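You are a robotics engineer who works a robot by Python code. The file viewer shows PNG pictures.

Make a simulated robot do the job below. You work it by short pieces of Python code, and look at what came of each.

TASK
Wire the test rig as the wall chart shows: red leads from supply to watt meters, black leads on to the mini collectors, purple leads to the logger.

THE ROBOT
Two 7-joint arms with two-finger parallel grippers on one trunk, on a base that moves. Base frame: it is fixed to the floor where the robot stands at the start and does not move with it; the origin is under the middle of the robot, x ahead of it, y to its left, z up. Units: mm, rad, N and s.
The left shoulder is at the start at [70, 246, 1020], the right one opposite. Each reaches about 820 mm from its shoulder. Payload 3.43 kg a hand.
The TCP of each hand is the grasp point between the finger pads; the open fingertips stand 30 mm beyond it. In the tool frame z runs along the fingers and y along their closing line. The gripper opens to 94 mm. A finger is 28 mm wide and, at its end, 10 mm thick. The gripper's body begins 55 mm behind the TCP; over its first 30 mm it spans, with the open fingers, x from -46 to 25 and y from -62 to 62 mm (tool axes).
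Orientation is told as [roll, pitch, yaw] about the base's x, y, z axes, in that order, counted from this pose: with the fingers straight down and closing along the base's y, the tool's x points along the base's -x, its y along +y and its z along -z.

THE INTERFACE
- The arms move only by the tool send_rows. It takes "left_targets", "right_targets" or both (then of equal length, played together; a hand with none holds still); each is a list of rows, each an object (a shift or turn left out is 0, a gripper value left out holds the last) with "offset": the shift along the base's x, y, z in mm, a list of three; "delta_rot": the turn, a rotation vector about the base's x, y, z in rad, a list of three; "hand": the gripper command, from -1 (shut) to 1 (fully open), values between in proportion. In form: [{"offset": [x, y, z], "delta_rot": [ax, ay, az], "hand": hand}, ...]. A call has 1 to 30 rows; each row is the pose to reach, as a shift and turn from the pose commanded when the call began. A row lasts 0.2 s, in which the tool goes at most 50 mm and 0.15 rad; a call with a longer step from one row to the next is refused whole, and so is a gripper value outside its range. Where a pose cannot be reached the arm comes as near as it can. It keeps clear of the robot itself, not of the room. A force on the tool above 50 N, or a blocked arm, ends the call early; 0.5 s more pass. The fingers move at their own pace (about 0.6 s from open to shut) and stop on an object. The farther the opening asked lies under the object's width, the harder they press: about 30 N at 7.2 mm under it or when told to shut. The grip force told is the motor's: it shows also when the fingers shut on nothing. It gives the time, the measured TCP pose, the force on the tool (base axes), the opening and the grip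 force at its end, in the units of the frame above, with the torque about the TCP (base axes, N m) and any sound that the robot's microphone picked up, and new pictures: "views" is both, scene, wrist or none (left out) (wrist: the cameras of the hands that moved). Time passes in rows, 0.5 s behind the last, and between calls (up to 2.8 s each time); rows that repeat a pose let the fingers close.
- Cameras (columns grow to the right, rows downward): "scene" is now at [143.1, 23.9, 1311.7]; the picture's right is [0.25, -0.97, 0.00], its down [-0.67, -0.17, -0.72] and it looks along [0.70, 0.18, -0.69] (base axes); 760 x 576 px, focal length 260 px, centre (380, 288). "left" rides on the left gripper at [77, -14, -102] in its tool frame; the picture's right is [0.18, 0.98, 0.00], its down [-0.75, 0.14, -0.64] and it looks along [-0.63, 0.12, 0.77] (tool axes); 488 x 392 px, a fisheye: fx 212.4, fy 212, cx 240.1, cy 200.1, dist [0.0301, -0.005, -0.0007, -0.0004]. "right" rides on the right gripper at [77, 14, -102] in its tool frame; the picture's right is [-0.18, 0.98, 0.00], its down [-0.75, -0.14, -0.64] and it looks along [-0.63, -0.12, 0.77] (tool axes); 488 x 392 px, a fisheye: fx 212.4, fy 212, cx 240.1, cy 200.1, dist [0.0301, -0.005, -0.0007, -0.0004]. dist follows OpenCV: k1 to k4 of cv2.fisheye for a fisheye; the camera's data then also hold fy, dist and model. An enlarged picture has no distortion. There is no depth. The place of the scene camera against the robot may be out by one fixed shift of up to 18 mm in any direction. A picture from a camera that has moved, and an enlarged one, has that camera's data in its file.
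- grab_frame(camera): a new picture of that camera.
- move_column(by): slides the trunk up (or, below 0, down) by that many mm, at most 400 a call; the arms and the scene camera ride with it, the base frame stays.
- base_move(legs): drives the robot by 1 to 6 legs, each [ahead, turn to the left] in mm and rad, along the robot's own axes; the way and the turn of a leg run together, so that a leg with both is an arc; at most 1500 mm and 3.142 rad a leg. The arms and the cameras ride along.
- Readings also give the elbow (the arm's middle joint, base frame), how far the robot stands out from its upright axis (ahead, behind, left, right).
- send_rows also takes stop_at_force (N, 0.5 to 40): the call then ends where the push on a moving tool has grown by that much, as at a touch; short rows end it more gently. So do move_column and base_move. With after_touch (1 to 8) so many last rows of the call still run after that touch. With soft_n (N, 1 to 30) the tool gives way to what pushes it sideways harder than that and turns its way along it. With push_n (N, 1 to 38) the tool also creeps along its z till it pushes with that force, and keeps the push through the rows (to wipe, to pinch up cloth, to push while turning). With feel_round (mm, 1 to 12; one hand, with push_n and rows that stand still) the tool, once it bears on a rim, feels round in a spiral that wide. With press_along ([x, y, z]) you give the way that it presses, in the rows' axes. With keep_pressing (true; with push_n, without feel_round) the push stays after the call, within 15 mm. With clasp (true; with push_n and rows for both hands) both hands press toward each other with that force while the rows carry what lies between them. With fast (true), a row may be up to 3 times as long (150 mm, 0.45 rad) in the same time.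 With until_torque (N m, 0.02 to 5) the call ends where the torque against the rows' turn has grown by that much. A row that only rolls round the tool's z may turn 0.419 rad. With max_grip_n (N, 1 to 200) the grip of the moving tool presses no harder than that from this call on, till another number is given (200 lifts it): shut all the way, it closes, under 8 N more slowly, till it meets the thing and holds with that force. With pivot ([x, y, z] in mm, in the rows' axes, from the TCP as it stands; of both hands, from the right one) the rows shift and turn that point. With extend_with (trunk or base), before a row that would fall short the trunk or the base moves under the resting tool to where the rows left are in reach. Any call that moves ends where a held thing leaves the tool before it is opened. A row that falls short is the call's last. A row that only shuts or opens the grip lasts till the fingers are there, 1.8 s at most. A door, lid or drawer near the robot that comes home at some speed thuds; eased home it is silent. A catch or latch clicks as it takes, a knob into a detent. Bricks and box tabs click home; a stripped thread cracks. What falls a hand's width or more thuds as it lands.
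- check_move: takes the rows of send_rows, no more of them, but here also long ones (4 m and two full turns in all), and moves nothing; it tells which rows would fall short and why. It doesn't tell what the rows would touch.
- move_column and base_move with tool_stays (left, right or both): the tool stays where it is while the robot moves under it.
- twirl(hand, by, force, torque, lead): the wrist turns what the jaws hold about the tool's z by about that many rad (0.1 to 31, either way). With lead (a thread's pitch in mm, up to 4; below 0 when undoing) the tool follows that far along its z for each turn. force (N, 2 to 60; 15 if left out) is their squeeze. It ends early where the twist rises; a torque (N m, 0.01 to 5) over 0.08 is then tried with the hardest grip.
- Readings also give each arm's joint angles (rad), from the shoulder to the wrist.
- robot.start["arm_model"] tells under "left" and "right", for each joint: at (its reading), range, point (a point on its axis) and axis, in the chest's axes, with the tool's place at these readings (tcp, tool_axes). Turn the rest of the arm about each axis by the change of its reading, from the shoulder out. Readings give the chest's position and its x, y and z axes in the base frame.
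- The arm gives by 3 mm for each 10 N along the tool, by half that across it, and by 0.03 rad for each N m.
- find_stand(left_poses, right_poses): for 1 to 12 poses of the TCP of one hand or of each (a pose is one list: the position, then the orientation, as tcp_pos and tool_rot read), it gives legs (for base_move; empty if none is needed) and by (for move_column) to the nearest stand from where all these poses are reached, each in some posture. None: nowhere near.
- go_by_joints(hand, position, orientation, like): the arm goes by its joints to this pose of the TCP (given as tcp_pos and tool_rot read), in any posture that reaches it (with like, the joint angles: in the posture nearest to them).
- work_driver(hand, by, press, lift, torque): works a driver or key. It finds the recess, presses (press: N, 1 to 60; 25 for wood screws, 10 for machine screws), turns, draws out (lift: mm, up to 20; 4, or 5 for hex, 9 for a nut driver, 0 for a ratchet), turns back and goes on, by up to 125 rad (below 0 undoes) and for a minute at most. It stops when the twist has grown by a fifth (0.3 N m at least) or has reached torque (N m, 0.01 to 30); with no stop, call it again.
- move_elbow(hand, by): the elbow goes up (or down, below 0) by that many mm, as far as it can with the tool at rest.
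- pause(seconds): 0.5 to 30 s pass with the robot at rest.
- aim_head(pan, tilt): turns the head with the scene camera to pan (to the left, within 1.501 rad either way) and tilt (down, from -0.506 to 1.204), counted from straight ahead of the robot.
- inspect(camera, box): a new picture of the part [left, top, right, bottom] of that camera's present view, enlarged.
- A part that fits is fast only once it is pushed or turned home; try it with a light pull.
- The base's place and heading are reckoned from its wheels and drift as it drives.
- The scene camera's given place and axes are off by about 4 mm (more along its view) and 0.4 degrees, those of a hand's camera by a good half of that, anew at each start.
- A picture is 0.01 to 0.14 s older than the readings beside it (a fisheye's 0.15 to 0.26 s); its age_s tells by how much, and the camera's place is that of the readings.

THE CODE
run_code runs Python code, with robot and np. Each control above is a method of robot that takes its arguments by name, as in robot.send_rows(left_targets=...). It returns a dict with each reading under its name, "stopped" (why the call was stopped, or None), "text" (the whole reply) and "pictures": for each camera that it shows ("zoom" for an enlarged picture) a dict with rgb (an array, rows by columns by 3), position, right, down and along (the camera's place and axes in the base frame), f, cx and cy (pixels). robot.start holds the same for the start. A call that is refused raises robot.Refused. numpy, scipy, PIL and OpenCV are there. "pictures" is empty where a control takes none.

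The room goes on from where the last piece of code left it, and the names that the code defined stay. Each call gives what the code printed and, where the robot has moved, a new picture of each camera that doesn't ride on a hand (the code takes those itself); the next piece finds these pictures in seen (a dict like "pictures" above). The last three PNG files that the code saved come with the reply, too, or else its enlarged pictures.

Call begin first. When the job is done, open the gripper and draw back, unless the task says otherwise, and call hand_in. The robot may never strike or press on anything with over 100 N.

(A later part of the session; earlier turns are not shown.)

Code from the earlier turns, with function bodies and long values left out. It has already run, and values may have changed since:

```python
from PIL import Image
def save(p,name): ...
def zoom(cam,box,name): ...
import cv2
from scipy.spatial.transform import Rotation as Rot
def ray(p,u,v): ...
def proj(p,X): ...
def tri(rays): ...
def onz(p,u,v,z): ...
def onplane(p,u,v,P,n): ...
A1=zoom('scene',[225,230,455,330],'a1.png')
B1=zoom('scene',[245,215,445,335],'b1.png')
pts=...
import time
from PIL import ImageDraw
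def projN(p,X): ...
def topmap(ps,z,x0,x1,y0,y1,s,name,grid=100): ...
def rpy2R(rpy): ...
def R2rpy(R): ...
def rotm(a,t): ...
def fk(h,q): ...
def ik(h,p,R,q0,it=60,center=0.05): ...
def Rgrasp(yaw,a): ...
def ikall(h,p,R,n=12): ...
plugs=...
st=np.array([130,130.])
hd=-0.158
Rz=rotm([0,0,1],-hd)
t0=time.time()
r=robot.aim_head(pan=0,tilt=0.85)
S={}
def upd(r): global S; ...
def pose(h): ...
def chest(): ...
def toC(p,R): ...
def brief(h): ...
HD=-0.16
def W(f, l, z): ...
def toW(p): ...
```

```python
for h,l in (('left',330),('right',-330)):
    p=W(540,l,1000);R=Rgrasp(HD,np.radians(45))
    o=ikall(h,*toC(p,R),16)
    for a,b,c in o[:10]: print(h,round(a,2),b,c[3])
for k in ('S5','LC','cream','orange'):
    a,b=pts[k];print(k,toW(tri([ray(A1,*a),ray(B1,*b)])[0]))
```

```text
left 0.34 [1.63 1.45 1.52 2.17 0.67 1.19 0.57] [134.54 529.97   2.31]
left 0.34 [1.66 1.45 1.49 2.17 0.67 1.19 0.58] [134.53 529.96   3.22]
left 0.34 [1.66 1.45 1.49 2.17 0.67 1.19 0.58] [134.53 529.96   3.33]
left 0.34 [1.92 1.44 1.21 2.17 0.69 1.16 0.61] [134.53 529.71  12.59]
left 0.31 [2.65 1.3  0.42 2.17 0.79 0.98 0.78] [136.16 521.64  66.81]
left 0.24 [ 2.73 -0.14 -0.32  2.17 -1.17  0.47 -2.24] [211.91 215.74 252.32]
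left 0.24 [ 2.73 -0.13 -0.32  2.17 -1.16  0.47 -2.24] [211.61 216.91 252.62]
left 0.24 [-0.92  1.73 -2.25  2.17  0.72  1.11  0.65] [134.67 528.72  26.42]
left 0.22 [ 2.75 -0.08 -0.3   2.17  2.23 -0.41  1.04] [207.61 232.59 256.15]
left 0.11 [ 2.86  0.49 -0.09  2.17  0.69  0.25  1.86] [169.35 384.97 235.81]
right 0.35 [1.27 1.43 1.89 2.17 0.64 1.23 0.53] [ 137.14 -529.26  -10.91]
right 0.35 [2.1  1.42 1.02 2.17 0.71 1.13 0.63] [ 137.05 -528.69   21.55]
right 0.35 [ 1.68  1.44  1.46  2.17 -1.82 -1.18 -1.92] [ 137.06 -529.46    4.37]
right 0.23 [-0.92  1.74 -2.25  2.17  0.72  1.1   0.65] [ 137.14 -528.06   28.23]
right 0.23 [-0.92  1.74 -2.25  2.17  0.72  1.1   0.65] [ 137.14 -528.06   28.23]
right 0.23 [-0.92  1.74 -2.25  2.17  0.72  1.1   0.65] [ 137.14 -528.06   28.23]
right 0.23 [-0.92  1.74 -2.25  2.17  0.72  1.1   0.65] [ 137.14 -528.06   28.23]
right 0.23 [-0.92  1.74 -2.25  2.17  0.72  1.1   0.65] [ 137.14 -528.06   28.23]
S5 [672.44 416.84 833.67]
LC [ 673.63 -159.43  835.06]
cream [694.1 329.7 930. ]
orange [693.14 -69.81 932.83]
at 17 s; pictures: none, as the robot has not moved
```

```python
for h,l,like in (('left',350,[1.9,1.44,1.21,2.17,0.69,1.16,0.61]),('right',-330,[2.1,1.42,1.02,2.17,0.71,1.13,0.63])):
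    p=W(540,l,1080);R=Rgrasp(HD,np.radians(40))
    try:
        r=upd(robot.go_by_joints(hand=h,position=list(p),orientation=list(R2rpy(R)),like=like))
        brief(h);print(p,R2rpy(R))
    except robot.Refused as e: print(e)
print(r['text'])
for c in ('left','right'):
    save(robot.grab_frame(camera=c)['pictures'][c],c+'.png')
```

```text
left t 21.0 pos [712.6, 385.8, 1078.9] rot [-0.003, 0.701, 2.982] F [0.5, 0.4, -0.5] w 94.1 g 0.1 q [2.208, 1.407, 1.187, 2.063, 0.934, 1.405, 0.309] stop None
[ 713.26  385.5  1080.  ] [0.   0.7  2.98]
right t 24.9 pos [605.4, -285.9, 1079.5] rot [-0.002, 0.702, 2.977] F [0.4, 0.2, 0.7] w 94.1 g 0.3 q [2.316, 1.339, 1.059, 2.073, 0.955, 1.367, 0.393] stop None
[ 604.93 -285.82 1080.  ] [0.   0.7  2.98]
clock: 24.9
left_tcp_pos: [713.0, 385.9, 1078.6]
left_tool_rot: [-0.002, 0.7, 2.981]
left_wrist_force: [-1.3, 0.1, 0.0]
left_moment: [0.03, 0.03, -0.01]
left_grip_width: 94.1
left_finger_force: 0.1
left_joint angles: [2.162, 1.408, 1.232, 2.061, 0.925, 1.412, 0.304]
left_elbow: [346.6, 626.6, 1160.1]
right_tcp_pos: [605.4, -285.9, 1079.5]
right_tool_rot: [-0.002, 0.702, 2.977]
right_wrist_force: [0.4, 0.2, 0.7]
right_moment: [-0.02, 0.0, 0.01]
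right_grip_width: 94.1
right_finger_force: 0.3
right_joint angles: [2.316, 1.339, 1.059, 2.073, 0.955, 1.367, 0.393]
right_elbow: [183.8, -411.6, 1182.1]
trunk travel left (down, up): [-710.0, 130.0]
robot x, y, heading: [124.4, 126.0, -0.162]
stands out: [571.0, 272.0, 596.0, 593.0]
chest position: [125.3, 127.3, 1127.6]
chest axes: [[0.9867, -0.1625, -0.0002], [0.1625, 0.9867, -0.0002], [0.0002, 0.0002, 1.0]]
head pan, tilt: [0.0, 0.852]
at 25 s; pictures: scene, left.png, right.png
```

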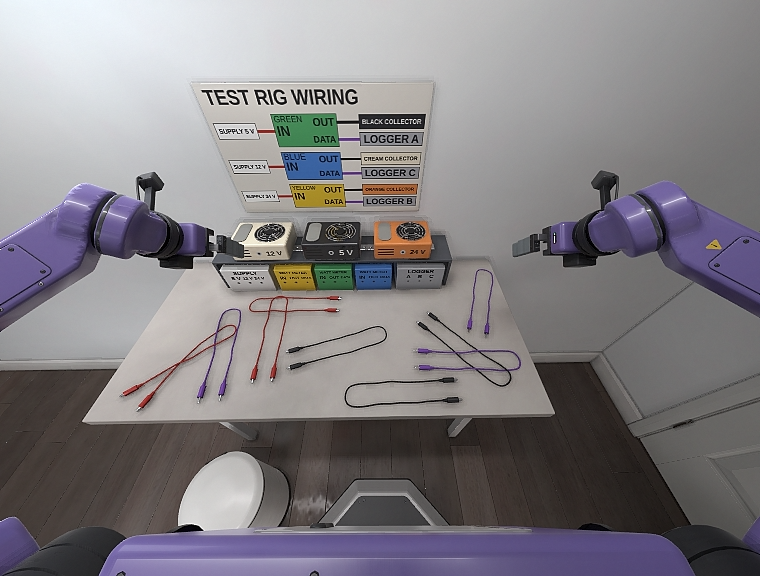

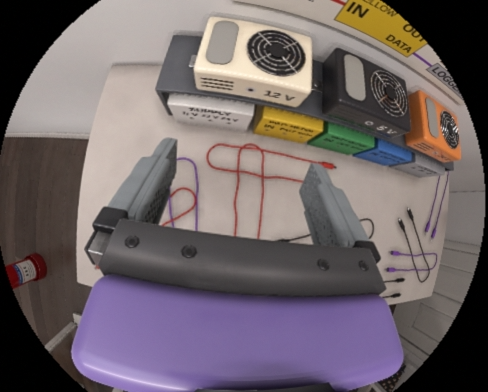

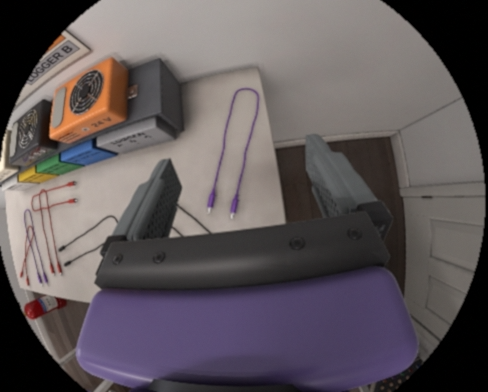

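```python
CMD={h:pose(h) for h in ('left','right')}
def mkrows(h,wps,step=45,rstep=0.13,grip=None,start=None):
    p0,Rs=start or CMD[h]; rows=[];pa,Ra=p0,Rs; poses=[]
    for pb,Rb in wps:
        pb=np.array(pb,float)
        if Rb is None: Rb=Ra
        rv=Rot.from_matrix(Rb@Ra.T).as_rotvec()
        n=max(1,int(np.ceil(max(np.linalg.norm(pb-pa)/step,np.linalg.norm(rv)/rstep))))
        for i in range(1,n+1):
            poses.append((pa+(pb-pa)*i/n,Rot.from_rotvec(rv*i/n).as_matrix()@Ra))
        pa,Ra=pb,Rb
    return poses
def torows(poses,ref,grip=None):
    rows=[]
    for p,R in poses:
        d={'offset':[float(x) for x in p-ref[0]],'delta_rot':[float(x) for x in Rot.from_matrix(R@ref[1].T).as_rotvec()]}
        if grip is not None: d['hand']=float(grip)
        rows.append(d)
    return rows
def check(h,wps,step=45,rstep=0.13):
    poses=mkrows(h,wps,step,rstep)
    if len(poses)>30:
        idx=np.linspace(0,len(poses)-1,30).round().astype(int);poses=[poses[i] for i in idx]
    return robot.check_move(**{h+'_targets':torows(poses,CMD[h])})['text']
def extra(r):
    return [l for l in r['text'].split('\n') if not any(l.startswith(k) for k in ('clock','left_','right_','trunk travel','robot x','stands out','chest','head pan'))]
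def move(h,wps,step=45,rstep=0.13,grip=None,hold=0,quiet=False,**kw):
    if isinstance(wps,tuple): wps=[wps]
    poses=mkrows(h,wps,step,rstep)
    poses+= [poses[-1]]*hold
    while poses:
        ch=poses[:30]
        # keep the turn of one call under pi
        for i,(p,R) in enumerate(ch):
            if np.linalg.norm(Rot.from_matrix(R@CMD[h][1].T).as_rotvec())>2.8: ch=ch[:i];break
        poses=poses[len(ch):]
        r=upd(robot.send_rows(**{h+'_targets':torows(ch,CMD[h],grip)},**kw))
        ex=extra(r)
        if ex: print('  !',ex)
        if r['stopped'] or any('out of reach' in e for e in ex):
            CMD[h]=pose(h); 
            if not quiet: brief(h)
            return False
        CMD[h]=ch[-1]
    if not quiet: brief(h)
    return True
def g2h(w): return float(np.clip(w/94*2-1,-1,1))
def grip(h,w,n=1,**kw):
    r=upd(robot.send_rows(**{h+'_targets':[{'hand':g2h(w)}]*n},**kw)); ex=extra(r)
    if ex: print('  !',ex)
    print(h,'width',S[h+'_grip_width'],'force',S[h+'_finger_force'],'F',S[h+'_wrist_force'])
def frame(c): return robot.grab_frame(camera=c)['pictures'][c]
CAMP={'left':frame('left'),'right':frame('right')}
def zoomat(c,X,half,name=None,f=None):
    f=f or frame(c)
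    u,v=proj(f,X); Hh,Ww=f['rgb'].shape[:2]
    hv=half*Hh/Ww
    u=min(max(u,half),Ww-half);v=min(max(v,hv),Hh-hv)
    p=robot.inspect(camera=c,box=[float(u-half),float(v-hv),float(u+half),float(v+hv)])['pictures']['zoom']
    if name: save(p,name)
    return p
deg=np.radians
wp=[(W(540,350,900),Rgrasp(HD,deg(52)))]
print(check('left',wp))
move('left',wp)
f=frame('left');save(f,'left.png')
z=zoomat('left',W(673,383,833),60,'z.png',f)
print({k:(v if k!='rgb' else v.shape) for k,v in z.items()})
print({k:(v if k!='rgb' else v.shape) for k,v in f.items()})
```

```text
every row is in reach
  ! ["left joints allow a turn about the tool's z of: [6.283, -1.92]"]
left t 26.2 pos [715.0, 384.8, 902.8] rot [0.004, 0.905, 2.988] F [-0.3, -0.8, -0.3] w 94.1 g 0.0 q [1.836, 1.463, 0.96, 2.143, 0.293, 0.827, 1.026] stop None
{'position': array([ 684.7,  403.6, 1027.4]), 'right': array([-0.04, -0.99,  0.15]), 'down': array([-0.98,  0.01, -0.2 ]), 'along': array([ 0.19, -0.15, -0.97]), 'f': 679.8, 'cx': 352.1, 'cy': 667.9, 'age_s': 0.193, 'rgb': (488, 488, 3)}
{'position': array([ 684.7,  403.6, 1027.4]), 'right': array([-0.04, -0.99,  0.15]), 'down': array([-0.98,  0.01, -0.2 ]), 'along': array([ 0.19, -0.15, -0.97]), 'f': 212.4, 'cx': 240.1, 'cy': 200.1, 'fy': 212.0, 'dist': array([ 0.03, -0.01, -0.  , -0.  ]), 'model': 'fisheye', 'age_s': 0.193, 'rgb': (392, 488, 3)}
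at 26 s; pictures: scene, left.png, z.png
```

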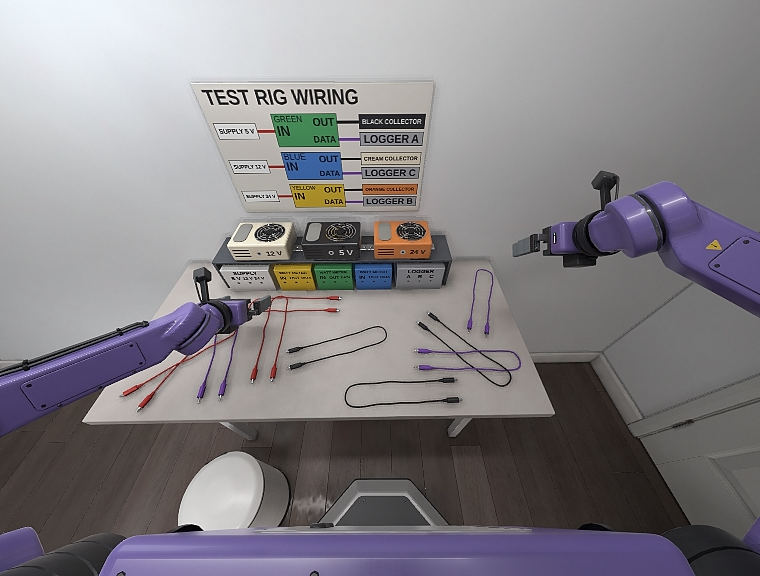

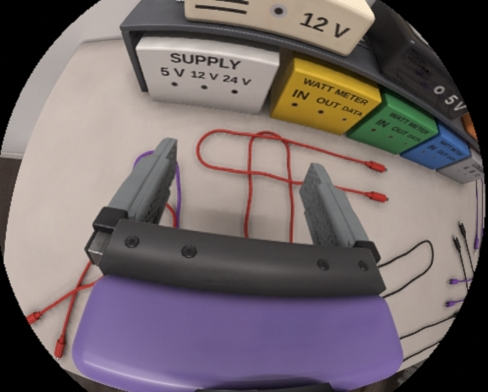

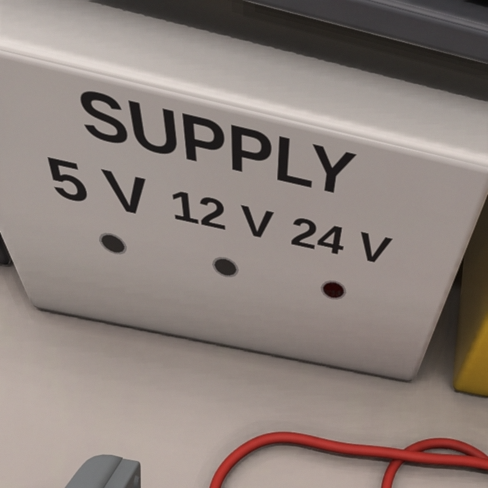

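```python
Nn=np.array([np.cos(HD),np.sin(HD),0]);Ll=np.array([-np.sin(HD),np.cos(HD),0]);UP=np.array([0,0,1.])
names=['S5','S12','S24','Yin','Yout','Ydata','Gin','Gout','Gdata','Bin','Bout','Bdata','LA','LB','LC','cream','black','orange']
pa=[(81.5,327.5),(112.5,331),(144,334),(211,340.5),(244,343.5),(277,346.5),(325,351),(359.5,354.5),(394,357.5),(444,362.5),(479.5,365.5),(515,369),(590,376.5),(627,380),(665,384),(150.5,239.5),(355,255.5),(573,273)]
SK={}
for k,uv in zip(names,pa):
    SK[k]=onplane(A1,*uv,W(693.5 if k in names[15:] else 673,0,0),Nn)
    print(k,toW(SK[k]))
def rect(p,C,e1,e2,h1,h2,s):
    a=(np.arange(int(2*h1*s))+0.5)/s-h1;b=(np.arange(int(2*h2*s))+0.5)/s-h2
    X=C+a[None,:,None]*e1+b[:,None,None]*e2
    u,v=projN(p,X)
    return cv2.remap(p['rgb'],(u-PXO).astype(np.float32),(v-PXO).astype(np.float32),cv2.INTER_CUBIC),X,(u.min()>0 and v.min()>0 and u.max()<p['rgb'].shape[1] and v.max()<p['rgb'].shape[0])
PXO=0.5
def findsock(p,k,C=None,rng_=9,s=8):
    C=SK[k] if C is None else C
    im,X,ok=rect(p,C,-Ll,-UP,rng_+5,rng_+5,s)
    if not ok: return None,im,0
    g=im.astype(np.float32).max(2)
    rad=2.2 if ('data' in k or k[0]=='L') else 3.1
    n=int((rad+1.6)*s); yy,xx=np.mgrid[-n:n+1,-n:n+1]; rr=np.hypot(xx,yy)/s
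    inn=np.clip((rad-rr)*s/2+0.5,0,1); out=np.clip((rad+1.5-rr)*s/2+0.5,0,1)-inn
    ker=(out/out.sum()-inn/inn.sum()).astype(np.float32)
    res=cv2.filter2D(g,-1,ker,borderType=cv2.BORDER_REPLICATE)
    m=int(5*s);res[:m]=0;res[-m:]=0;res[:,:m]=0;res[:,-m:]=0
    j,i=np.unravel_index(res.argmax(),res.shape)
    w=np.clip(res-0.85*res.max(),0,None); yy,xx=np.mgrid[:w.shape[0],:w.shape[1]]; w=w*(np.hypot(xx-i,yy-j)<2*s)
    if w.sum()<=0: return None,im,0
    ci,cj=(w*xx).sum()/w.sum(),(w*yy).sum()/w.sum()
    P=X[0,0]+ci/s*(-Ll)+cj/s*(-UP)
    im=im.copy();cv2.circle(im,(int(ci*16),int(cj*16)),int(rad*s*16),(0,255,255),1,cv2.LINE_AA,4)
    return P,im,float(res.max())
def sheet(ims,name,cols=6):
    h=max(i.shape[0] for i in ims);w=max(i.shape[1] for i in ims)
    rows=int(np.ceil(len(ims)/cols));out=np.zeros((rows*h,cols*w,3),np.uint8)
    for k,i in enumerate(ims): out[k//cols*h:k//cols*h+i.shape[0],k%cols*w:k%cols*w+i.shape[1]]=i
    Image.fromarray(out).save(name)
ims=[]
for k in names[:9]+names[15:17]:
    z=zoomat('left',SK[k],40,None,f)
    P,im,sc=findsock(z,k);ims.append(im);print(k,None if P is None else toW(P)-toW(SK[k]),sc)
fs=frame('scene')
for k in names:
    z=zoomat('scene',SK[k],60,None,fs)
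    P,im,sc=findsock(z,k);ims.append(im);print(k,None if P is None else toW(P)-toW(SK[k]),sc)
sheet(ims,'s.png')
```

```text
S5 [673.   416.58 833.53]
S12 [673.   383.3  833.02]
S24 [673.   349.63 833.2 ]
Yin [673.   279.21 833.44]
Yout [673.   245.05 833.8 ]
Ydata [673.   211.27 834.16]
Gin [673.   162.82 834.51]
Gout [673.   128.51 834.43]
Gdata [673.    94.51 834.96]
Bin [673.    45.97 834.94]
Bout [673.    11.96 835.57]
Bdata [673.   -21.66 835.61]
LA [673.   -91.48 835.57]
LB [ 673.   -125.31  835.78]
LC [ 673.   -159.71  835.53]
cream [693.5  328.98 930.46]
black [693.5  129.09 931.76]
orange [693.5  -69.81 932.6 ]
S5 [-0.   -7.77 -8.91] 0.4866470396518707
S12 [0.   8.92 5.13] 21.370431900024414
S24 [0.   8.89 5.18] 40.02071762084961
Yin [0.   8.88 5.15] 52.932254791259766
Yout [0.   8.88 5.04] 58.58274459838867
Ydata [0.   8.89 4.86] 64.44391632080078
Gin [-0.    8.77  4.84] 46.75407791137695
Gout [-0.    8.84  5.03] 40.346107482910156
Gdata [0.   8.85 4.62] 36.78669357299805
cream [-0.    8.87  6.81] 57.10447311401367
black [0.   6.37 5.83] 65.92874908447266
S5 [-0.    8.81 -4.21] 79.51197814941406
S12 [-0.    7.93 -3.14] 81.45407104492188
S24 [ 0.    7.17 -2.91] 82.08399200439453
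Yin [ 0.    6.81 -2.29] 86.3171157836914
Yout [ 0.    6.64 -2.24] 83.30694580078125
Ydata [ 0.    6.15 -2.18] 89.44471740722656
Gin [ 0.    5.43 -1.7 ] 60.821224212646484
Gout [ 0.    5.62 -1.12] 60.688751220703125
Gdata [-0.    5.43 -1.41] 59.7608642578125
Bin [ 0.    5.09 -0.58] 70.76321411132812
Bout [ 0.    5.08 -0.91] 69.48167419433594
Bdata [-0.    4.89 -0.41] 70.58633422851562
LA [0.   4.99 0.41] 62.520233154296875
LB [0.   5.19 0.75] 64.56778717041016
LC [0.   5.92 1.46] 63.622581481933594
cream [ 0.    7.22 -2.26] 75.04638671875
black [ 0.    5.37 -1.44] 71.47537994384766
orange [ 0.    4.28 -0.3 ] 74.4203872680664
at 26 s; pictures: s.png
```

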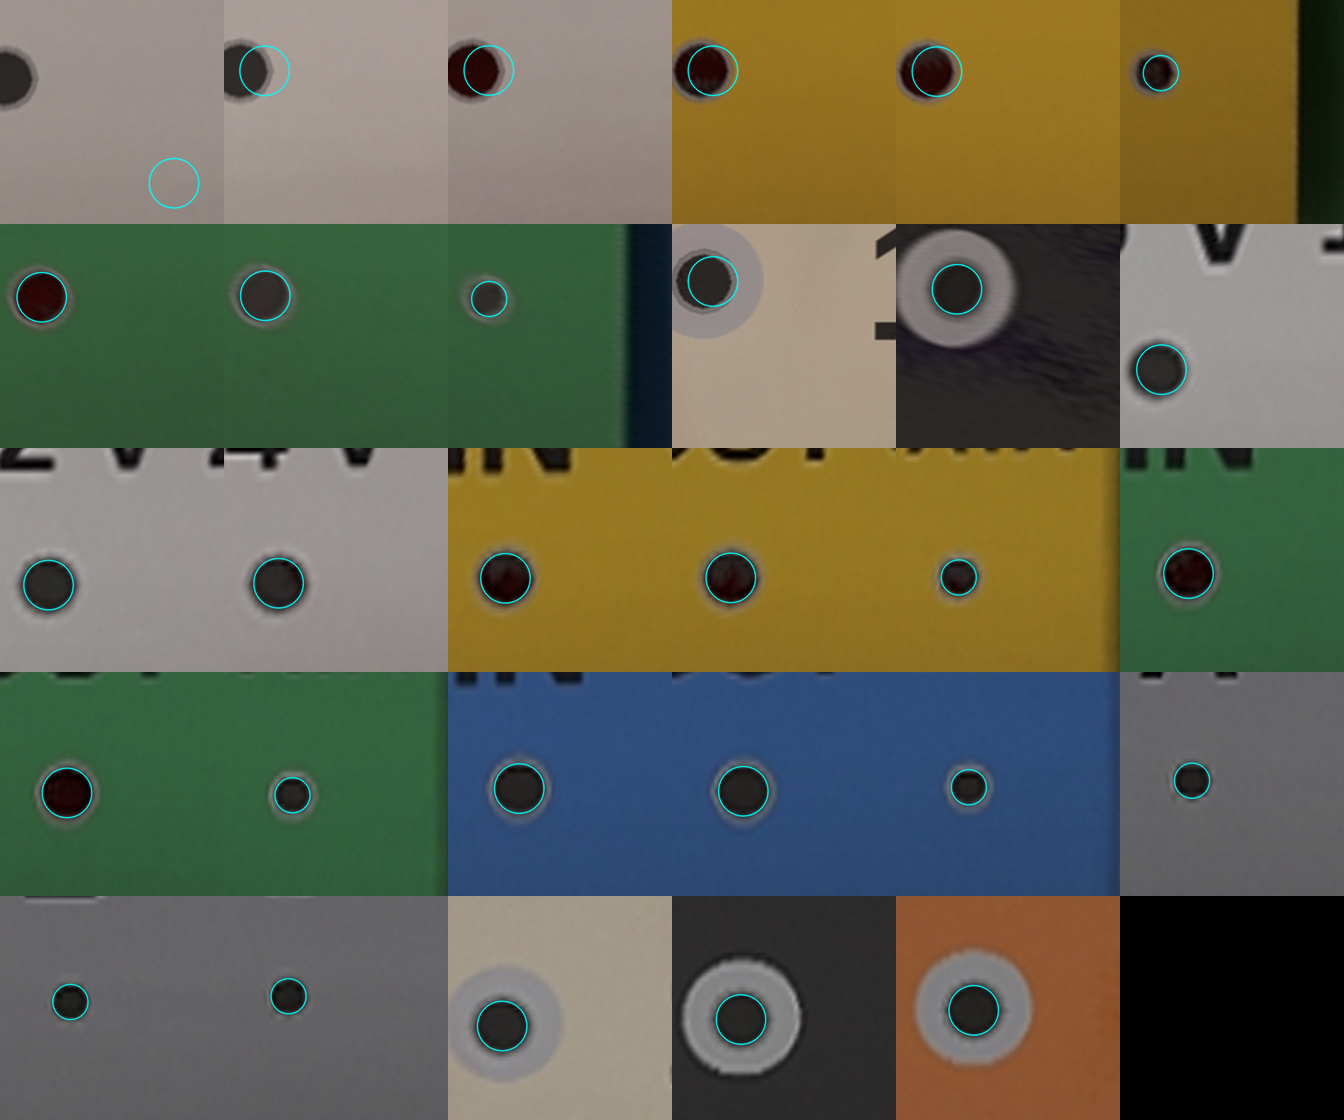

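```python
for k in SK: SK[k]=SK[k]+8.5*Ll+2*UP
OBS=[];VIEW=[]
def camR(p): return np.stack([p['right'],p['down'],p['along']],1)
def collect(c,maxd=420,keys=None,show=None,rg=11):
    f=frame(c);ims=[];n=0
    for k in keys or names:
        u,v=proj(f,SK[k]);d=SK[k]-f['position'];D=np.linalg.norm(d)
        if c!='scene':
            if D>maxd or d@Nn/D<0.3 or np.hypot(u-240,v-200)>215 or v<14 or v>215: continue
        z=zoomat(c,SK[k],41 if c!='scene' else 63,None,f)
        P,im,sc=findsock(z,k,rng_=rg)
        if P is None or sc<22: continue
        dc=camR(z).T@(P-z['position']);dc/=np.linalg.norm(dc)
        OBS.append(dict(c=c,k=k,view=len(VIEW),pos=np.array(z['position']),R=camR(z),dc=dc,sc=sc,D=D));ims.append(im);n+=1
    VIEW.append(dict(c=c,tcp=pose(c) if c!='scene' else None,f=f))
    print(c,'view',len(VIEW)-1,n,'sockets')
    return ims
def RG(yaw,a,roll=0):
    R=Rgrasp(HD+deg(yaw),deg(a))
    return rotm([np.cos(HD+deg(yaw)),np.sin(HD+deg(yaw)),0],deg(roll))@R
def extra(r):
    return [l for l in r['text'].split('\n') if l.strip() and 'joints allow a turn' not in l and not any(l.startswith(k) for k in ('clock','left_','right_','trunk travel','robot x','stands out','chest','head pan'))]
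allims=collect('scene')
allims=collect('left')
for (f_,l,z,yw,a,ro) in [(600,400,880,0,52,0),(570,400,900,-30,52,0),(570,260,900,30,55,0),(540,250,940,0,72,0),(610,240,880,0,52,20),(610,150,880,0,52,-20),(570,80,900,-30,60,0),(600,250,970,0,58,0)]:
    wp=[(W(f_,l,z),RG(yw,a,ro))]
    t=check('left',wp)
    if 'every row' not in t: print(t);continue
    move('left',wp,hold=2)
    allims+=collect('left')
sheet([cv2.resize(i,(96,96),interpolation=cv2.INTER_AREA) for i in allims],'s.png',14)
```

```text
scene view 0 18 sockets
left view 1 11 sockets
left t 27.5 pos [782.1, 426.7, 881.6] rot [0.007, 0.905, 2.99] F [-1.0, 0.1, 0.7] w 94.1 g 0.1 q [1.812, 1.332, 0.946, 1.833, 0.49, 0.586, 0.993] stop None
left view 2 8 sockets
left t 29.1 pos [750.8, 431.6, 901.2] rot [0.004, 0.909, 2.462] F [0.6, -0.1, -0.2] w 94.1 g 0.0 q [1.972, 1.471, 0.846, 1.754, 1.957, 0.464, -0.759] stop None
left view 3 9 sockets
left t 31.5 pos [727.8, 292.0, 901.7] rot [0.015, 0.96, -2.769] F [-0.3, 0.2, -0.7] w 94.1 g 0.0 q [1.829, 0.822, 0.944, 2.012, 0.072, 1.649, 1.52] stop None
left view 4 9 sockets
left t 33.2 pos [697.9, 285.1, 939.9] rot [0.004, 1.258, 2.982] F [-0.2, 0.3, 0.1] w 94.1 g 0.1 q [1.904, 1.185, 0.789, 2.295, -0.442, 1.215, 1.562] stop None
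left view 5 15 sockets
left t 34.7 pos [763.3, 264.5, 882.9] rot [-0.535, 0.832, 2.571] F [0.5, 0.0, 0.2] w 94.1 g 0.0 q [1.895, 0.74, 0.799, 1.902, 0.162, 1.241, 1.183] stop None
left view 6 10 sockets
left t 36.5 pos [750.6, 175.1, 880.7] rot [0.537, 0.831, -2.885] F [-0.4, -0.5, -0.2] w 94.1 g 0.0 q [1.635, 0.838, 1.117, 1.89, 0.18, 0.845, 1.705] stop None
left view 7 11 sockets
left t 37.9 pos [699.0, 113.4, 901.4] rot [0.002, 1.042, 2.461] F [0.2, -0.3, -0.8] w 94.1 g 0.1 q [1.735, 0.78, 1.011, 2.005, 0.021, 0.712, 1.436] stop None
left view 8 13 sockets
left t 39.5 pos [755.3, 277.3, 972.5] rot [0.012, 1.007, 2.992] F [-0.6, -0.7, -0.2] w 94.1 g 0.1 q [2.025, 1.066, 0.915, 2.077, 0.272, 1.007, 1.262] stop None
left view 9 9 sockets
at 39 s; pictures: scene, s.png
```

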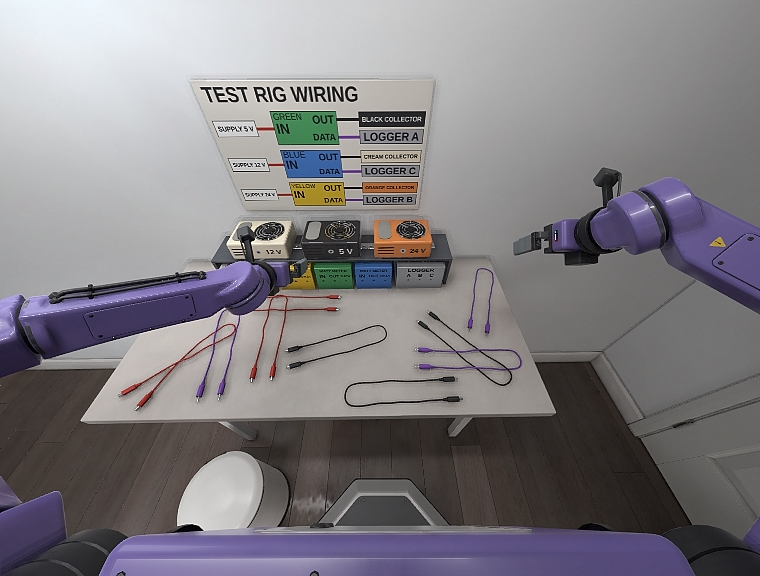

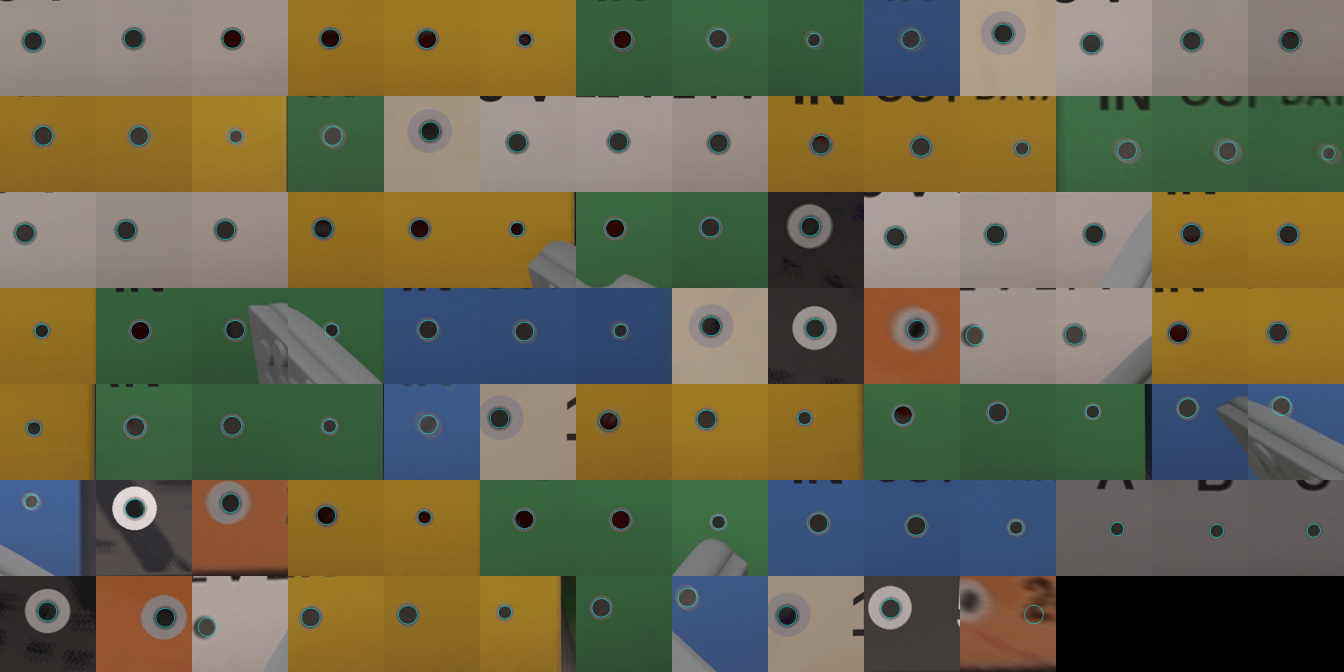

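```python
print(S['robot x, y, heading'],S['chest position'])
PARK={'left':(W(520,420,1020),RG(0,42)),'right':(W(520,-380,1020),RG(0,42))}
move('left',[PARK['left']])
allims=collect('scene')
allims=[]
for (f_,l,z,yw,a,ro) in [(550,-130,920,0,52,0),(600,-130,880,0,52,0),(570,-150,900,30,52,0),(570,-20,900,-20,55,0),(540,-30,940,0,72,0),(610,0,880,0,52,20),(610,50,880,0,52,-20),(570,130,900,30,60,0),(600,0,970,0,58,0)]:
    wp=[(W(f_,l,z),RG(yw,a,ro))]
    t=check('right',wp)
    if 'every row' not in t: print(t);continue
    move('right',wp,hold=2)
    allims+=collect('right')
move('right',[PARK['right']])
print(S['robot x, y, heading'],S['chest position'])
sheet([cv2.resize(i,(96,96),interpolation=cv2.INTER_AREA) for i in allims],'s.png',14)
```

```text
[124.4, 126.0, -0.164] [125.3, 127.5, 1123.4]
left t 41.0 pos [705.5, 457.5, 1020.8] rot [0.004, 0.732, 2.982] F [-1.0, -0.3, 0.1] w 94.1 g 0.0 q [2.398, 1.662, 0.894, 2.084, 0.901, 1.265, 0.157] stop None
scene view 10 18 sockets
right t 42.9 pos [645.5, -90.6, 921.6] rot [0.007, 0.901, 2.991] F [-0.3, 0.1, -1.2] w 94.1 g 0.1 q [1.881, 0.719, 0.991, 2.119, 0.209, 1.321, 1.408] stop None
right view 11 10 sockets
right t 44.2 pos [696.6, -99.6, 881.0] rot [0.006, 0.9, 2.992] F [-1.3, -1.0, 0.6] w 94.1 g 0.0 q [1.756, 0.634, 1.007, 1.881, 0.211, 1.176, 1.431] stop None
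right view 12 8 sockets
right t 45.6 pos [662.5, -112.3, 902.4] rot [0.008, 0.906, -2.77] F [-0.1, -0.4, 0.3] w 94.1 g 0.0 q [1.892, 0.929, 0.892, 2.016, 0.447, 0.541, 1.11] stop None
right view 13 5 sockets
right t 47.7 pos [683.2, 16.0, 901.1] rot [-0.003, 0.959, 2.631] F [0.4, 0.1, -0.4] w 94.1 g 0.2 q [1.747, 0.141, 1.084, 1.674, 0.236, 1.775, 1.531] stop None
right view 14 11 sockets
right t 49.1 pos [651.8, 11.2, 939.8] rot [0.015, 1.253, 3.003] F [-0.2, 0.4, -0.4] w 94.1 g 0.1 q [1.906, 0.272, 0.913, 2.039, -0.166, 1.712, 1.67] stop None
right view 15 12 sockets
right t 50.5 pos [725.2, 27.5, 880.0] rot [-0.532, 0.835, 2.572] F [-0.2, -0.2, -0.3] w 94.1 g 0.0 q [1.602, 0.391, 1.169, 1.693, 0.185, 1.079, 1.758] stop None
right view 16 9 sockets
right t 52.3 pos [734.8, 77.6, 880.5] rot [0.534, 0.826, -2.884] F [-0.2, 0.2, -0.1] w 94.1 g 0.0 q [1.752, -0.134, 0.965, 1.321, 0.49, 1.48, 1.15] stop None
right view 17 8 sockets
right t 54.1 pos [709.3, 164.5, 899.9] rot [0.007, 1.04, -2.769] F [0.0, 0.5, -0.1] w 94.1 g 0.0 q [1.66, 0.105, 1.129, 1.593, 0.173, 0.951, 1.431] stop None
right view 18 11 sockets
right t 55.6 pos [714.3, 29.6, 969.8] rot [0.0, 1.011, 2.981] F [-0.2, -0.7, -0.4] w 94.1 g 0.1 q [1.885, 0.271, 1.115, 1.763, 0.316, 1.408, 1.424] stop None
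right view 19 5 sockets
right t 57.9 pos [576.0, -331.5, 1018.9] rot [-0.005, 0.729, 2.987] F [-0.1, -0.1, -0.3] w 94.1 g 0.0 q [2.349, 1.583, 0.911, 2.149, 0.867, 1.25, 0.305] stop None
[124.4, 126.0, -0.162] [124.7, 127.1, 1123.7]
at 58 s; pictures: scene, s.png
```

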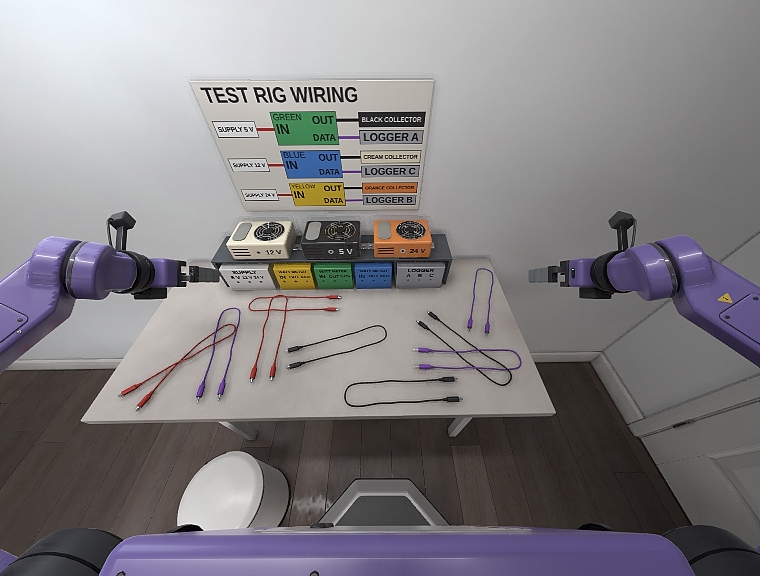

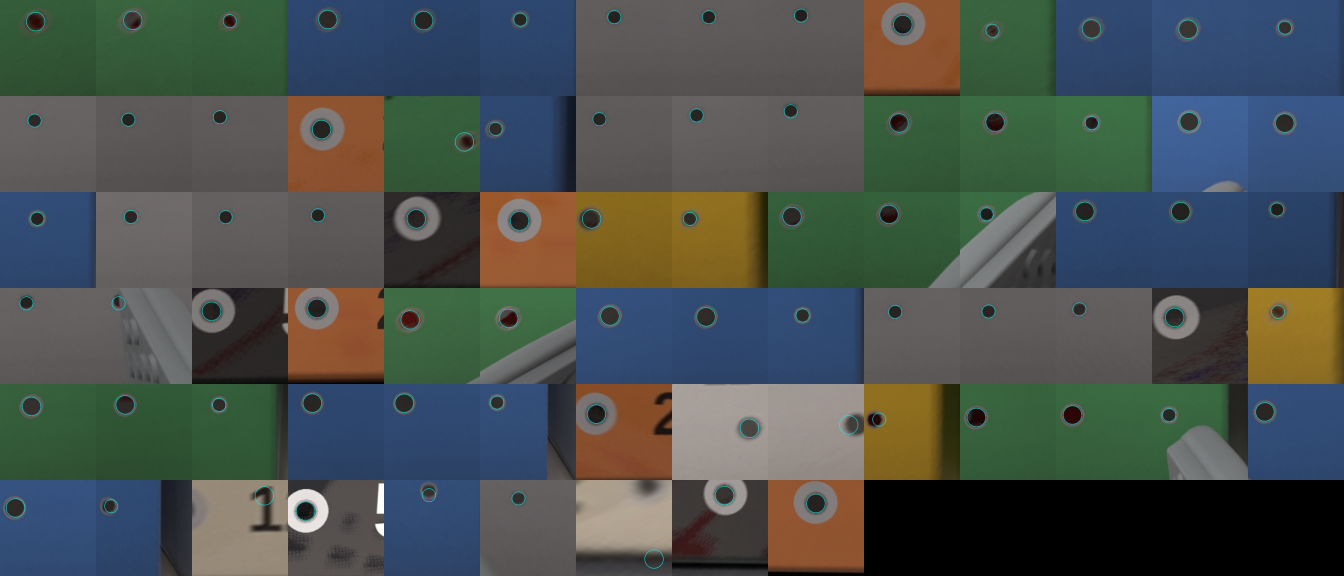

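```python
from scipy.optimize import least_squares
cams=['left','right','scene']
def BA(obs,sp=0.5,sr=0.002,verbose=True):
    views=sorted(set(o['view'] for o in obs));vi={v:i for i,v in enumerate(views)}
    ki=np.array([names.index(o['k']) for o in obs]);ci=np.array([cams.index(o['c']) for o in obs]);wi=np.array([vi[o['view']] for o in obs])
    pos=np.array([o['pos'] for o in obs]);R=np.array([o['R'] for o in obs]);dc=np.array([o['dc'] for o in obs])
    X0=np.array([SK[k] for k in names])
    def un(x): return X0+x[:54].reshape(18,3),x[54:72].reshape(3,6),x[72:].reshape(-1,6)
    def raw(x):
        X,C,V=un(x)
        d=np.einsum('nji,nj->ni',R,X[ki]-pos)-C[ci,:3]-V[wi,:3]
        d=Rot.from_rotvec(-(C[ci,3:]+V[wi,3:])/1000).apply(d)
        D=np.linalg.norm(d,axis=1)
        return np.cross(d/D[:,None],dc),D
    def res(x):
        X,C,V=un(x);e,D=raw(x)
        e=e/0.0006
        n=np.linalg.norm(e,axis=1,keepdims=True)+1e-9
        e=e/n*np.sqrt(4*np.log1p(n**2/4))
        pc=C/np.array([[3]*3+[5]*3,[3]*3+[5]*3,[12]*3+[8]*3])
        return np.r_[e.ravel(),pc.ravel(),(V/np.array([sp]*3+[sr*1000]*3)).ravel()]
    def res0(x):
        X,C,V=un(x);e,D=raw(x)
        e=e/0.003
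        n=np.linalg.norm(e,axis=1,keepdims=True)+1e-9
        e=e/n*np.sqrt(4*np.log1p(n**2/4))
        pc=C/np.array([[3]*3+[5]*3,[3]*3+[5]*3,[12]*3+[8]*3])
        return np.r_[e.ravel(),pc.ravel(),(V/np.array([sp]*3+[sr*1000]*3)).ravel()]
    x=least_squares(res0,np.zeros(72+6*len(views)),max_nfev=40).x
    sol=least_squares(res,x,max_nfev=60);x=sol.x
    X,C,V=un(x);e,D=raw(x);en=np.linalg.norm(e,axis=1)
    if verbose:
        for k,p in zip(names,X): print(k,toW(p))
        print(C);print(V)
        print('median err mrad',np.median(en)*1000,'mm',np.median(en*D),'outliers',(en>0.003).sum(),len(en))
    return X,C,V,en
X,C,V,en=BA(OBS)
```

```text
S5 [668.05 431.57 840.73]
S12 [668.58 397.57 840.42]
S24 [668.64 363.6  840.71]
Yin [669.13 293.54 840.74]
Yout [669.36 259.52 840.82]
Ydata [669.59 225.49 840.87]
Gin [669.98 176.5  841.01]
Gout [670.21 142.45 841.03]
Gdata [670.44 108.39 841.08]
Bin [670.79  59.37 841.15]
Bout [671.    25.31 841.19]
Bdata [671.13  -8.77 841.29]
LA [671.61 -78.76 841.31]
LB [ 671.77 -112.74  841.39]
LC [ 672.08 -146.79  841.39]
cream [687.54 342.8  938.85]
black [689.12 142.72 939.06]
orange [690.25 -57.6  939.4 ]
[[ -2.48   1.9   -0.39   1.48   1.09  -1.65]
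 [  0.77   4.94  -0.12   1.34   4.71   4.45]
 [-11.61   3.46  -9.13   7.34   4.22   2.93]]
[[-0.05 -0.02  0.13  0.34  0.16  0.05]
 [-0.78 -0.27  0.25 -0.48  0.71 -0.47]
 [-0.54  0.54 -0.75 -0.28  0.48 -0.12]
 [ 0.62 -0.11  0.76  0.37  0.01 -7.96]
 [-0.48 -0.68  0.09  0.47 -0.51  0.46]
 [-0.96 -0.44 -1.93  2.36  0.34  0.56]
 [ 0.91 -0.65  1.41  0.14  0.3   1.09]
 [ 0.39  0.68  0.43 -1.61 -7.49  5.95]
 [-1.35  0.17 -0.41  1.96  0.86 -8.59]
 [ 2.12  0.8   0.14 -2.7   5.48  8.81]
 [ 0.03  0.02 -0.15  0.12  0.1   0.13]
 [-1.01  0.31  0.74 -1.22  0.5  -1.45]
 [ 0.68 -0.23 -1.66  1.25 -0.54  0.06]
 [ 0.57  0.58  0.57 -2.19  1.17  3.24]
 [-0.48 -0.65  0.72  1.43 -1.19 -3.68]
 [ 0.22  0.26  0.35 -2.31  1.1   3.95]
 [-0.36 -1.02  0.05  2.42  0.23 -0.99]
 [ 0.84  0.63 -0.43 -0.27  1.33 -0.74]
 [ 0.54  0.09 -0.54  1.82  2.4   2.06]
 [-0.98  0.16  0.19 -0.72 -4.25 -1.74]]
median err mrad 0.2538943564256047 mm 0.07075488712410855 outliers 12 210
at 58 s; pictures: none, as the robot has not moved
```

```python
for k,p in zip(names,X): SK[k]=p.copy()
CAL={c:C[i].copy() for i,c in enumerate(cams)}
HP=-0.1536
Nn=np.array([np.cos(HP),np.sin(HP),0]);Ll=np.array([-np.sin(HP),np.cos(HP),0])
def corr(p,c,v=None):
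    q=dict(p);R=camR(p);cc=CAL[c]+(0 if v is None else v)
    q['position']=np.array(p['position'])+R@cc[:3]
    R2=R@Rot.from_rotvec(cc[3:]/1000).as_matrix()
    q['right'],q['down'],q['along']=R2[:,0],R2[:,1],R2[:,2];q['cam']=c
    return q
def frame(c): return corr(robot.grab_frame(camera=c)['pictures'][c],c)
def zoomat(c,X,half,name=None,f=None):
    f=f or frame(c)
    u,v=proj(f,X); Hh,Ww=f['rgb'].shape[:2]
    hv=half*Hh/Ww if c=='scene' else half
    u=min(max(u,half),Ww-half);v=min(max(v,hv),Hh-hv)
    p=robot.inspect(camera=c,box=[float(u-half),float(v-hv),float(u+half),float(v+hv)])['pictures']['zoom']
    if name: save(p,name)
    return corr(p,c)
def wmap(ps,z,f0,f1,l0,l1,s,name=None,grid=50):
    H=int((f1-f0)*s);Wd=int((l1-l0)*s)
    fs=f1-(np.arange(H)+.5)/s; ls=l1-(np.arange(Wd)+.5)/s
    e1=W(1,0,0)-W(0,0,0);e2=W(0,1,0)-W(0,0,0)
    X=W(0,0,z)+fs[:,None,None]*e1+ls[None,:,None]*e2
    out=np.zeros((H,Wd,3),np.uint8)
    for p in ps:
        u,v=projN(p,X)
        im=cv2.remap(p['rgb'],(u-.5).astype(np.float32),(v-.5).astype(np.float32),cv2.INTER_CUBIC)
        m=(u>=1)&(v>=1)&(u<p['rgb'].shape[1]-1)&(v<p['rgb'].shape[0]-1)&((X-p['position'])@p['along']>0)
        out[m]=im[m]
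    if name:
        I=Image.fromarray(out);D=ImageDraw.Draw(I,'RGBA')
        for x in range(int(np.ceil(f0/grid))*grid,int(f1),grid):
            D.line([(0,(f1-x)*s),(Wd,(f1-x)*s)],fill=(0,200,255,60));D.text((2,(f1-x)*s),str(x),fill=(0,60,255,255))
        for y in range(int(np.ceil(l0/grid))*grid,int(l1),grid):
            D.line([((l1-y)*s,0),((l1-y)*s,H)],fill=(0,200,255,60));D.text(((l1-y)*s+2,H-12),str(y),fill=(0,60,255,255))
        I.save(name)
    return out
ZT=803.
def tablemap(name='map.png',f0=280,f1=720,l0=-420,l1=680,s=1.3):
    fs=frame('scene');ps=[fs]
    for l in np.arange(l0+130,l1,230):
        for f_ in ((370,580) if f1-f0>250 else ((f0+f1)/2,)):
            ps.append(zoomat('scene',W(f_,l,ZT),85,None,fs))
    wmap(ps,ZT+5,f0,f1,l0,l1,s,name);return ps
ps=tablemap()
fs=frame('scene')
zoomat('scene',W(590,330,ZT),45,'z1.png',fs);zoomat('scene',W(500,420,ZT),50,'z2.png',fs);
```

```text
at 58 s; pictures: map.png, z1.png, z2.png
```

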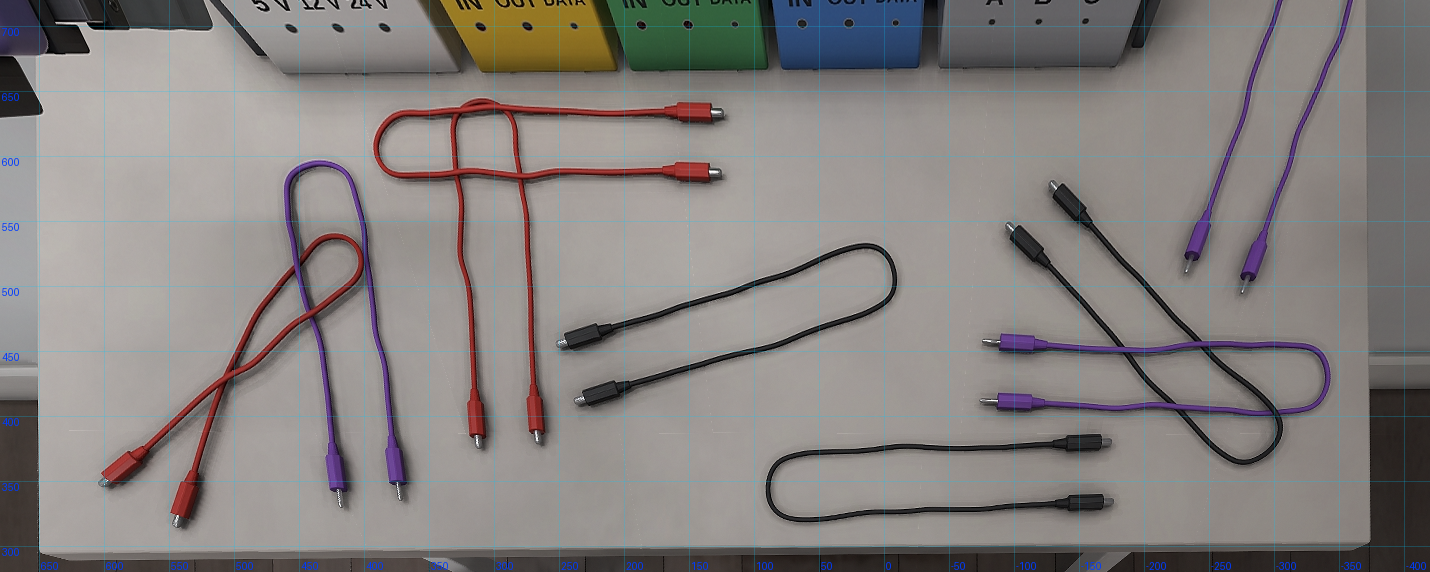

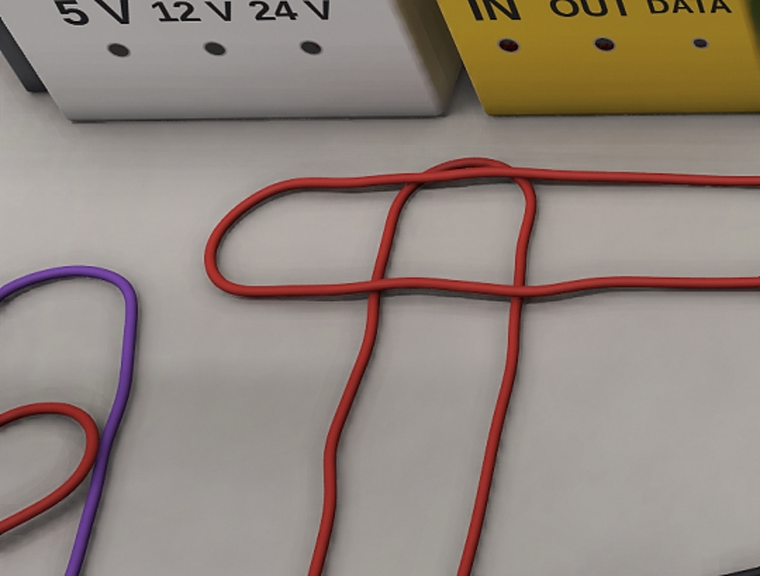

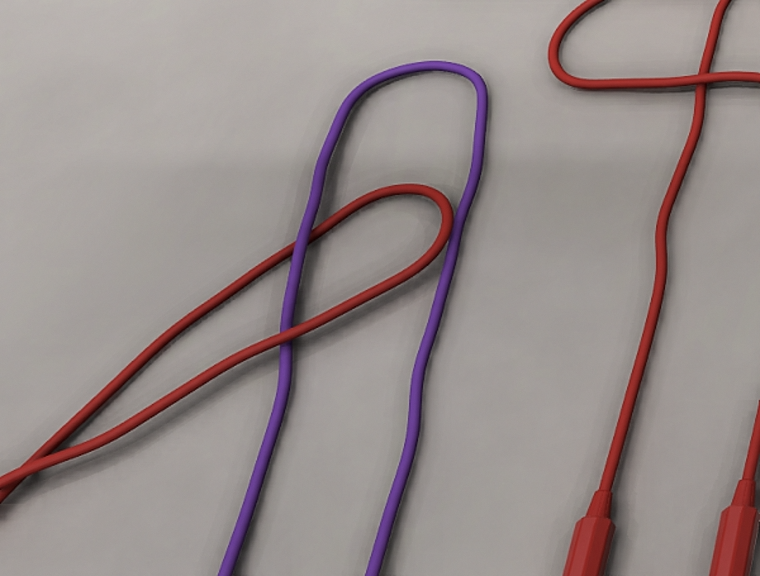

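```python
TILT=52.
def dirv(yaw): return np.array([np.cos(HD+deg(yaw)),np.sin(HD+deg(yaw)),0])
FACE=36.0   # plug's front face ahead of the TCP
LOW=30*np.cos(deg(TILT))+14*np.sin(deg(TILT))
def grasp_pose(face,yaw,h,tilt=TILT):
    # face: (f,l) of the plug body's front face; h: clearance of the finger corner over the table
    low=30*np.cos(deg(tilt))+14*np.sin(deg(tilt))
    return (W(face[0],face[1],ZT+low+h)-FACE*dirv(yaw),RG(yaw,tilt))
g=grasp_pose((587,134),-91,45)
wp=[(W(540,300,960),RG(-50,TILT)),(g[0]+[0,0,50],g[1]),g]
t=check('left',wp);print(t)
if 'every' in t:
    move('left',wp,grip=g2h(34),hold=2)
f=frame('left');save(f,'left.png')
z=zoomat('left',W(587,145,ZT+6),45,'z.png',f)
wmap([z],ZT+6.5,555,620,110,190,10,'m.png',grid=10);
```

```text
every row is in reach
left t 61.5 pos [730.6, 199.4, 877.9] rot [0.001, 0.903, 1.389] F [0.2, 0.6, 0.5] w 34.4 g 0.0 q [1.646, 0.764, 1.066, 1.267, 2.475, 1.162, -1.981] stop None
at 61 s; pictures: scene, left.png, z.png, m.png
```

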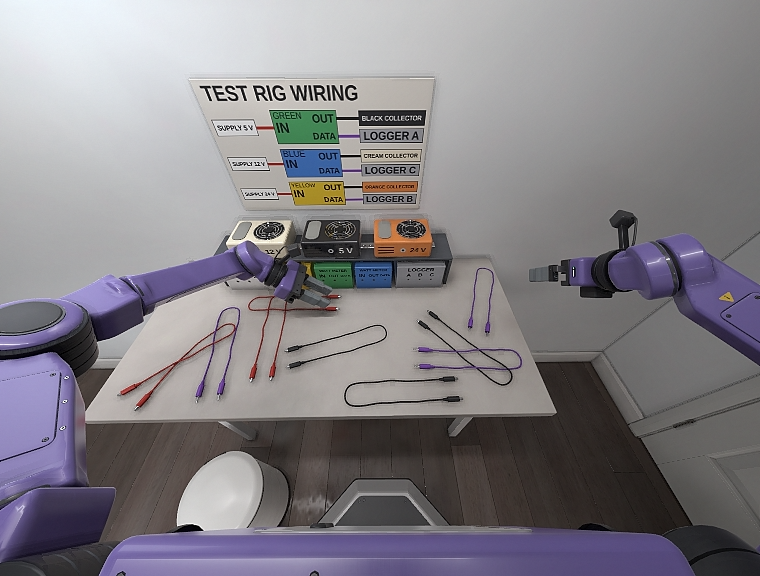

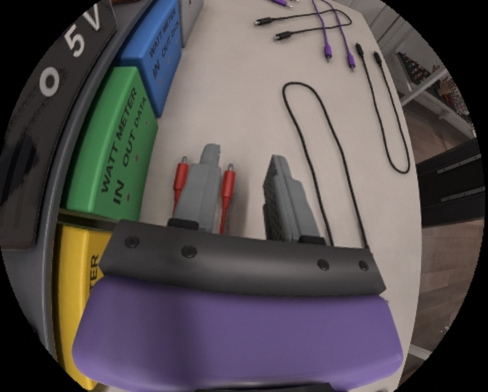

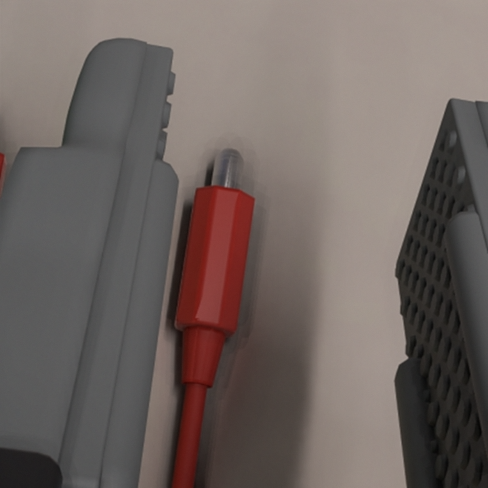

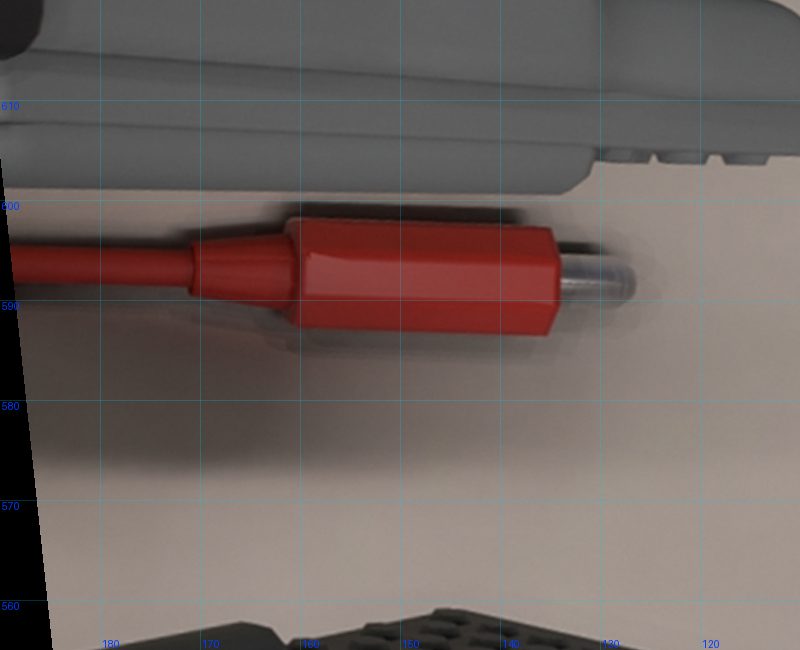

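```python
g=grasp_pose((592,135.5),-91.5,15)
move('left',[g],grip=g2h(30),hold=1)
f=frame('left')
z=zoomat('left',W(592,145,ZT+6),45,'z.png',f)
wmap([z],ZT+5.5,560,625,105,185,10,'m.png',grid=10);
print(toW(pose('left')[0]),toW(g[0]))
zs=zoomat('scene',W(592,145,ZT+6),45,'zs.png')
```

```text
left t 62.6 pos [735.7, 201.8, 849.6] rot [0.006, 0.904, 1.388] F [0.3, -0.5, -0.4] w 29.4 g 0.1 q [1.569, 0.723, 1.082, 1.183, 2.485, 1.175, -2.044] stop None
[591.42 172.22 849.6 ] [592.94 171.49 847.5 ]
at 63 s; pictures: scene, z.png, m.png, zs.png
```

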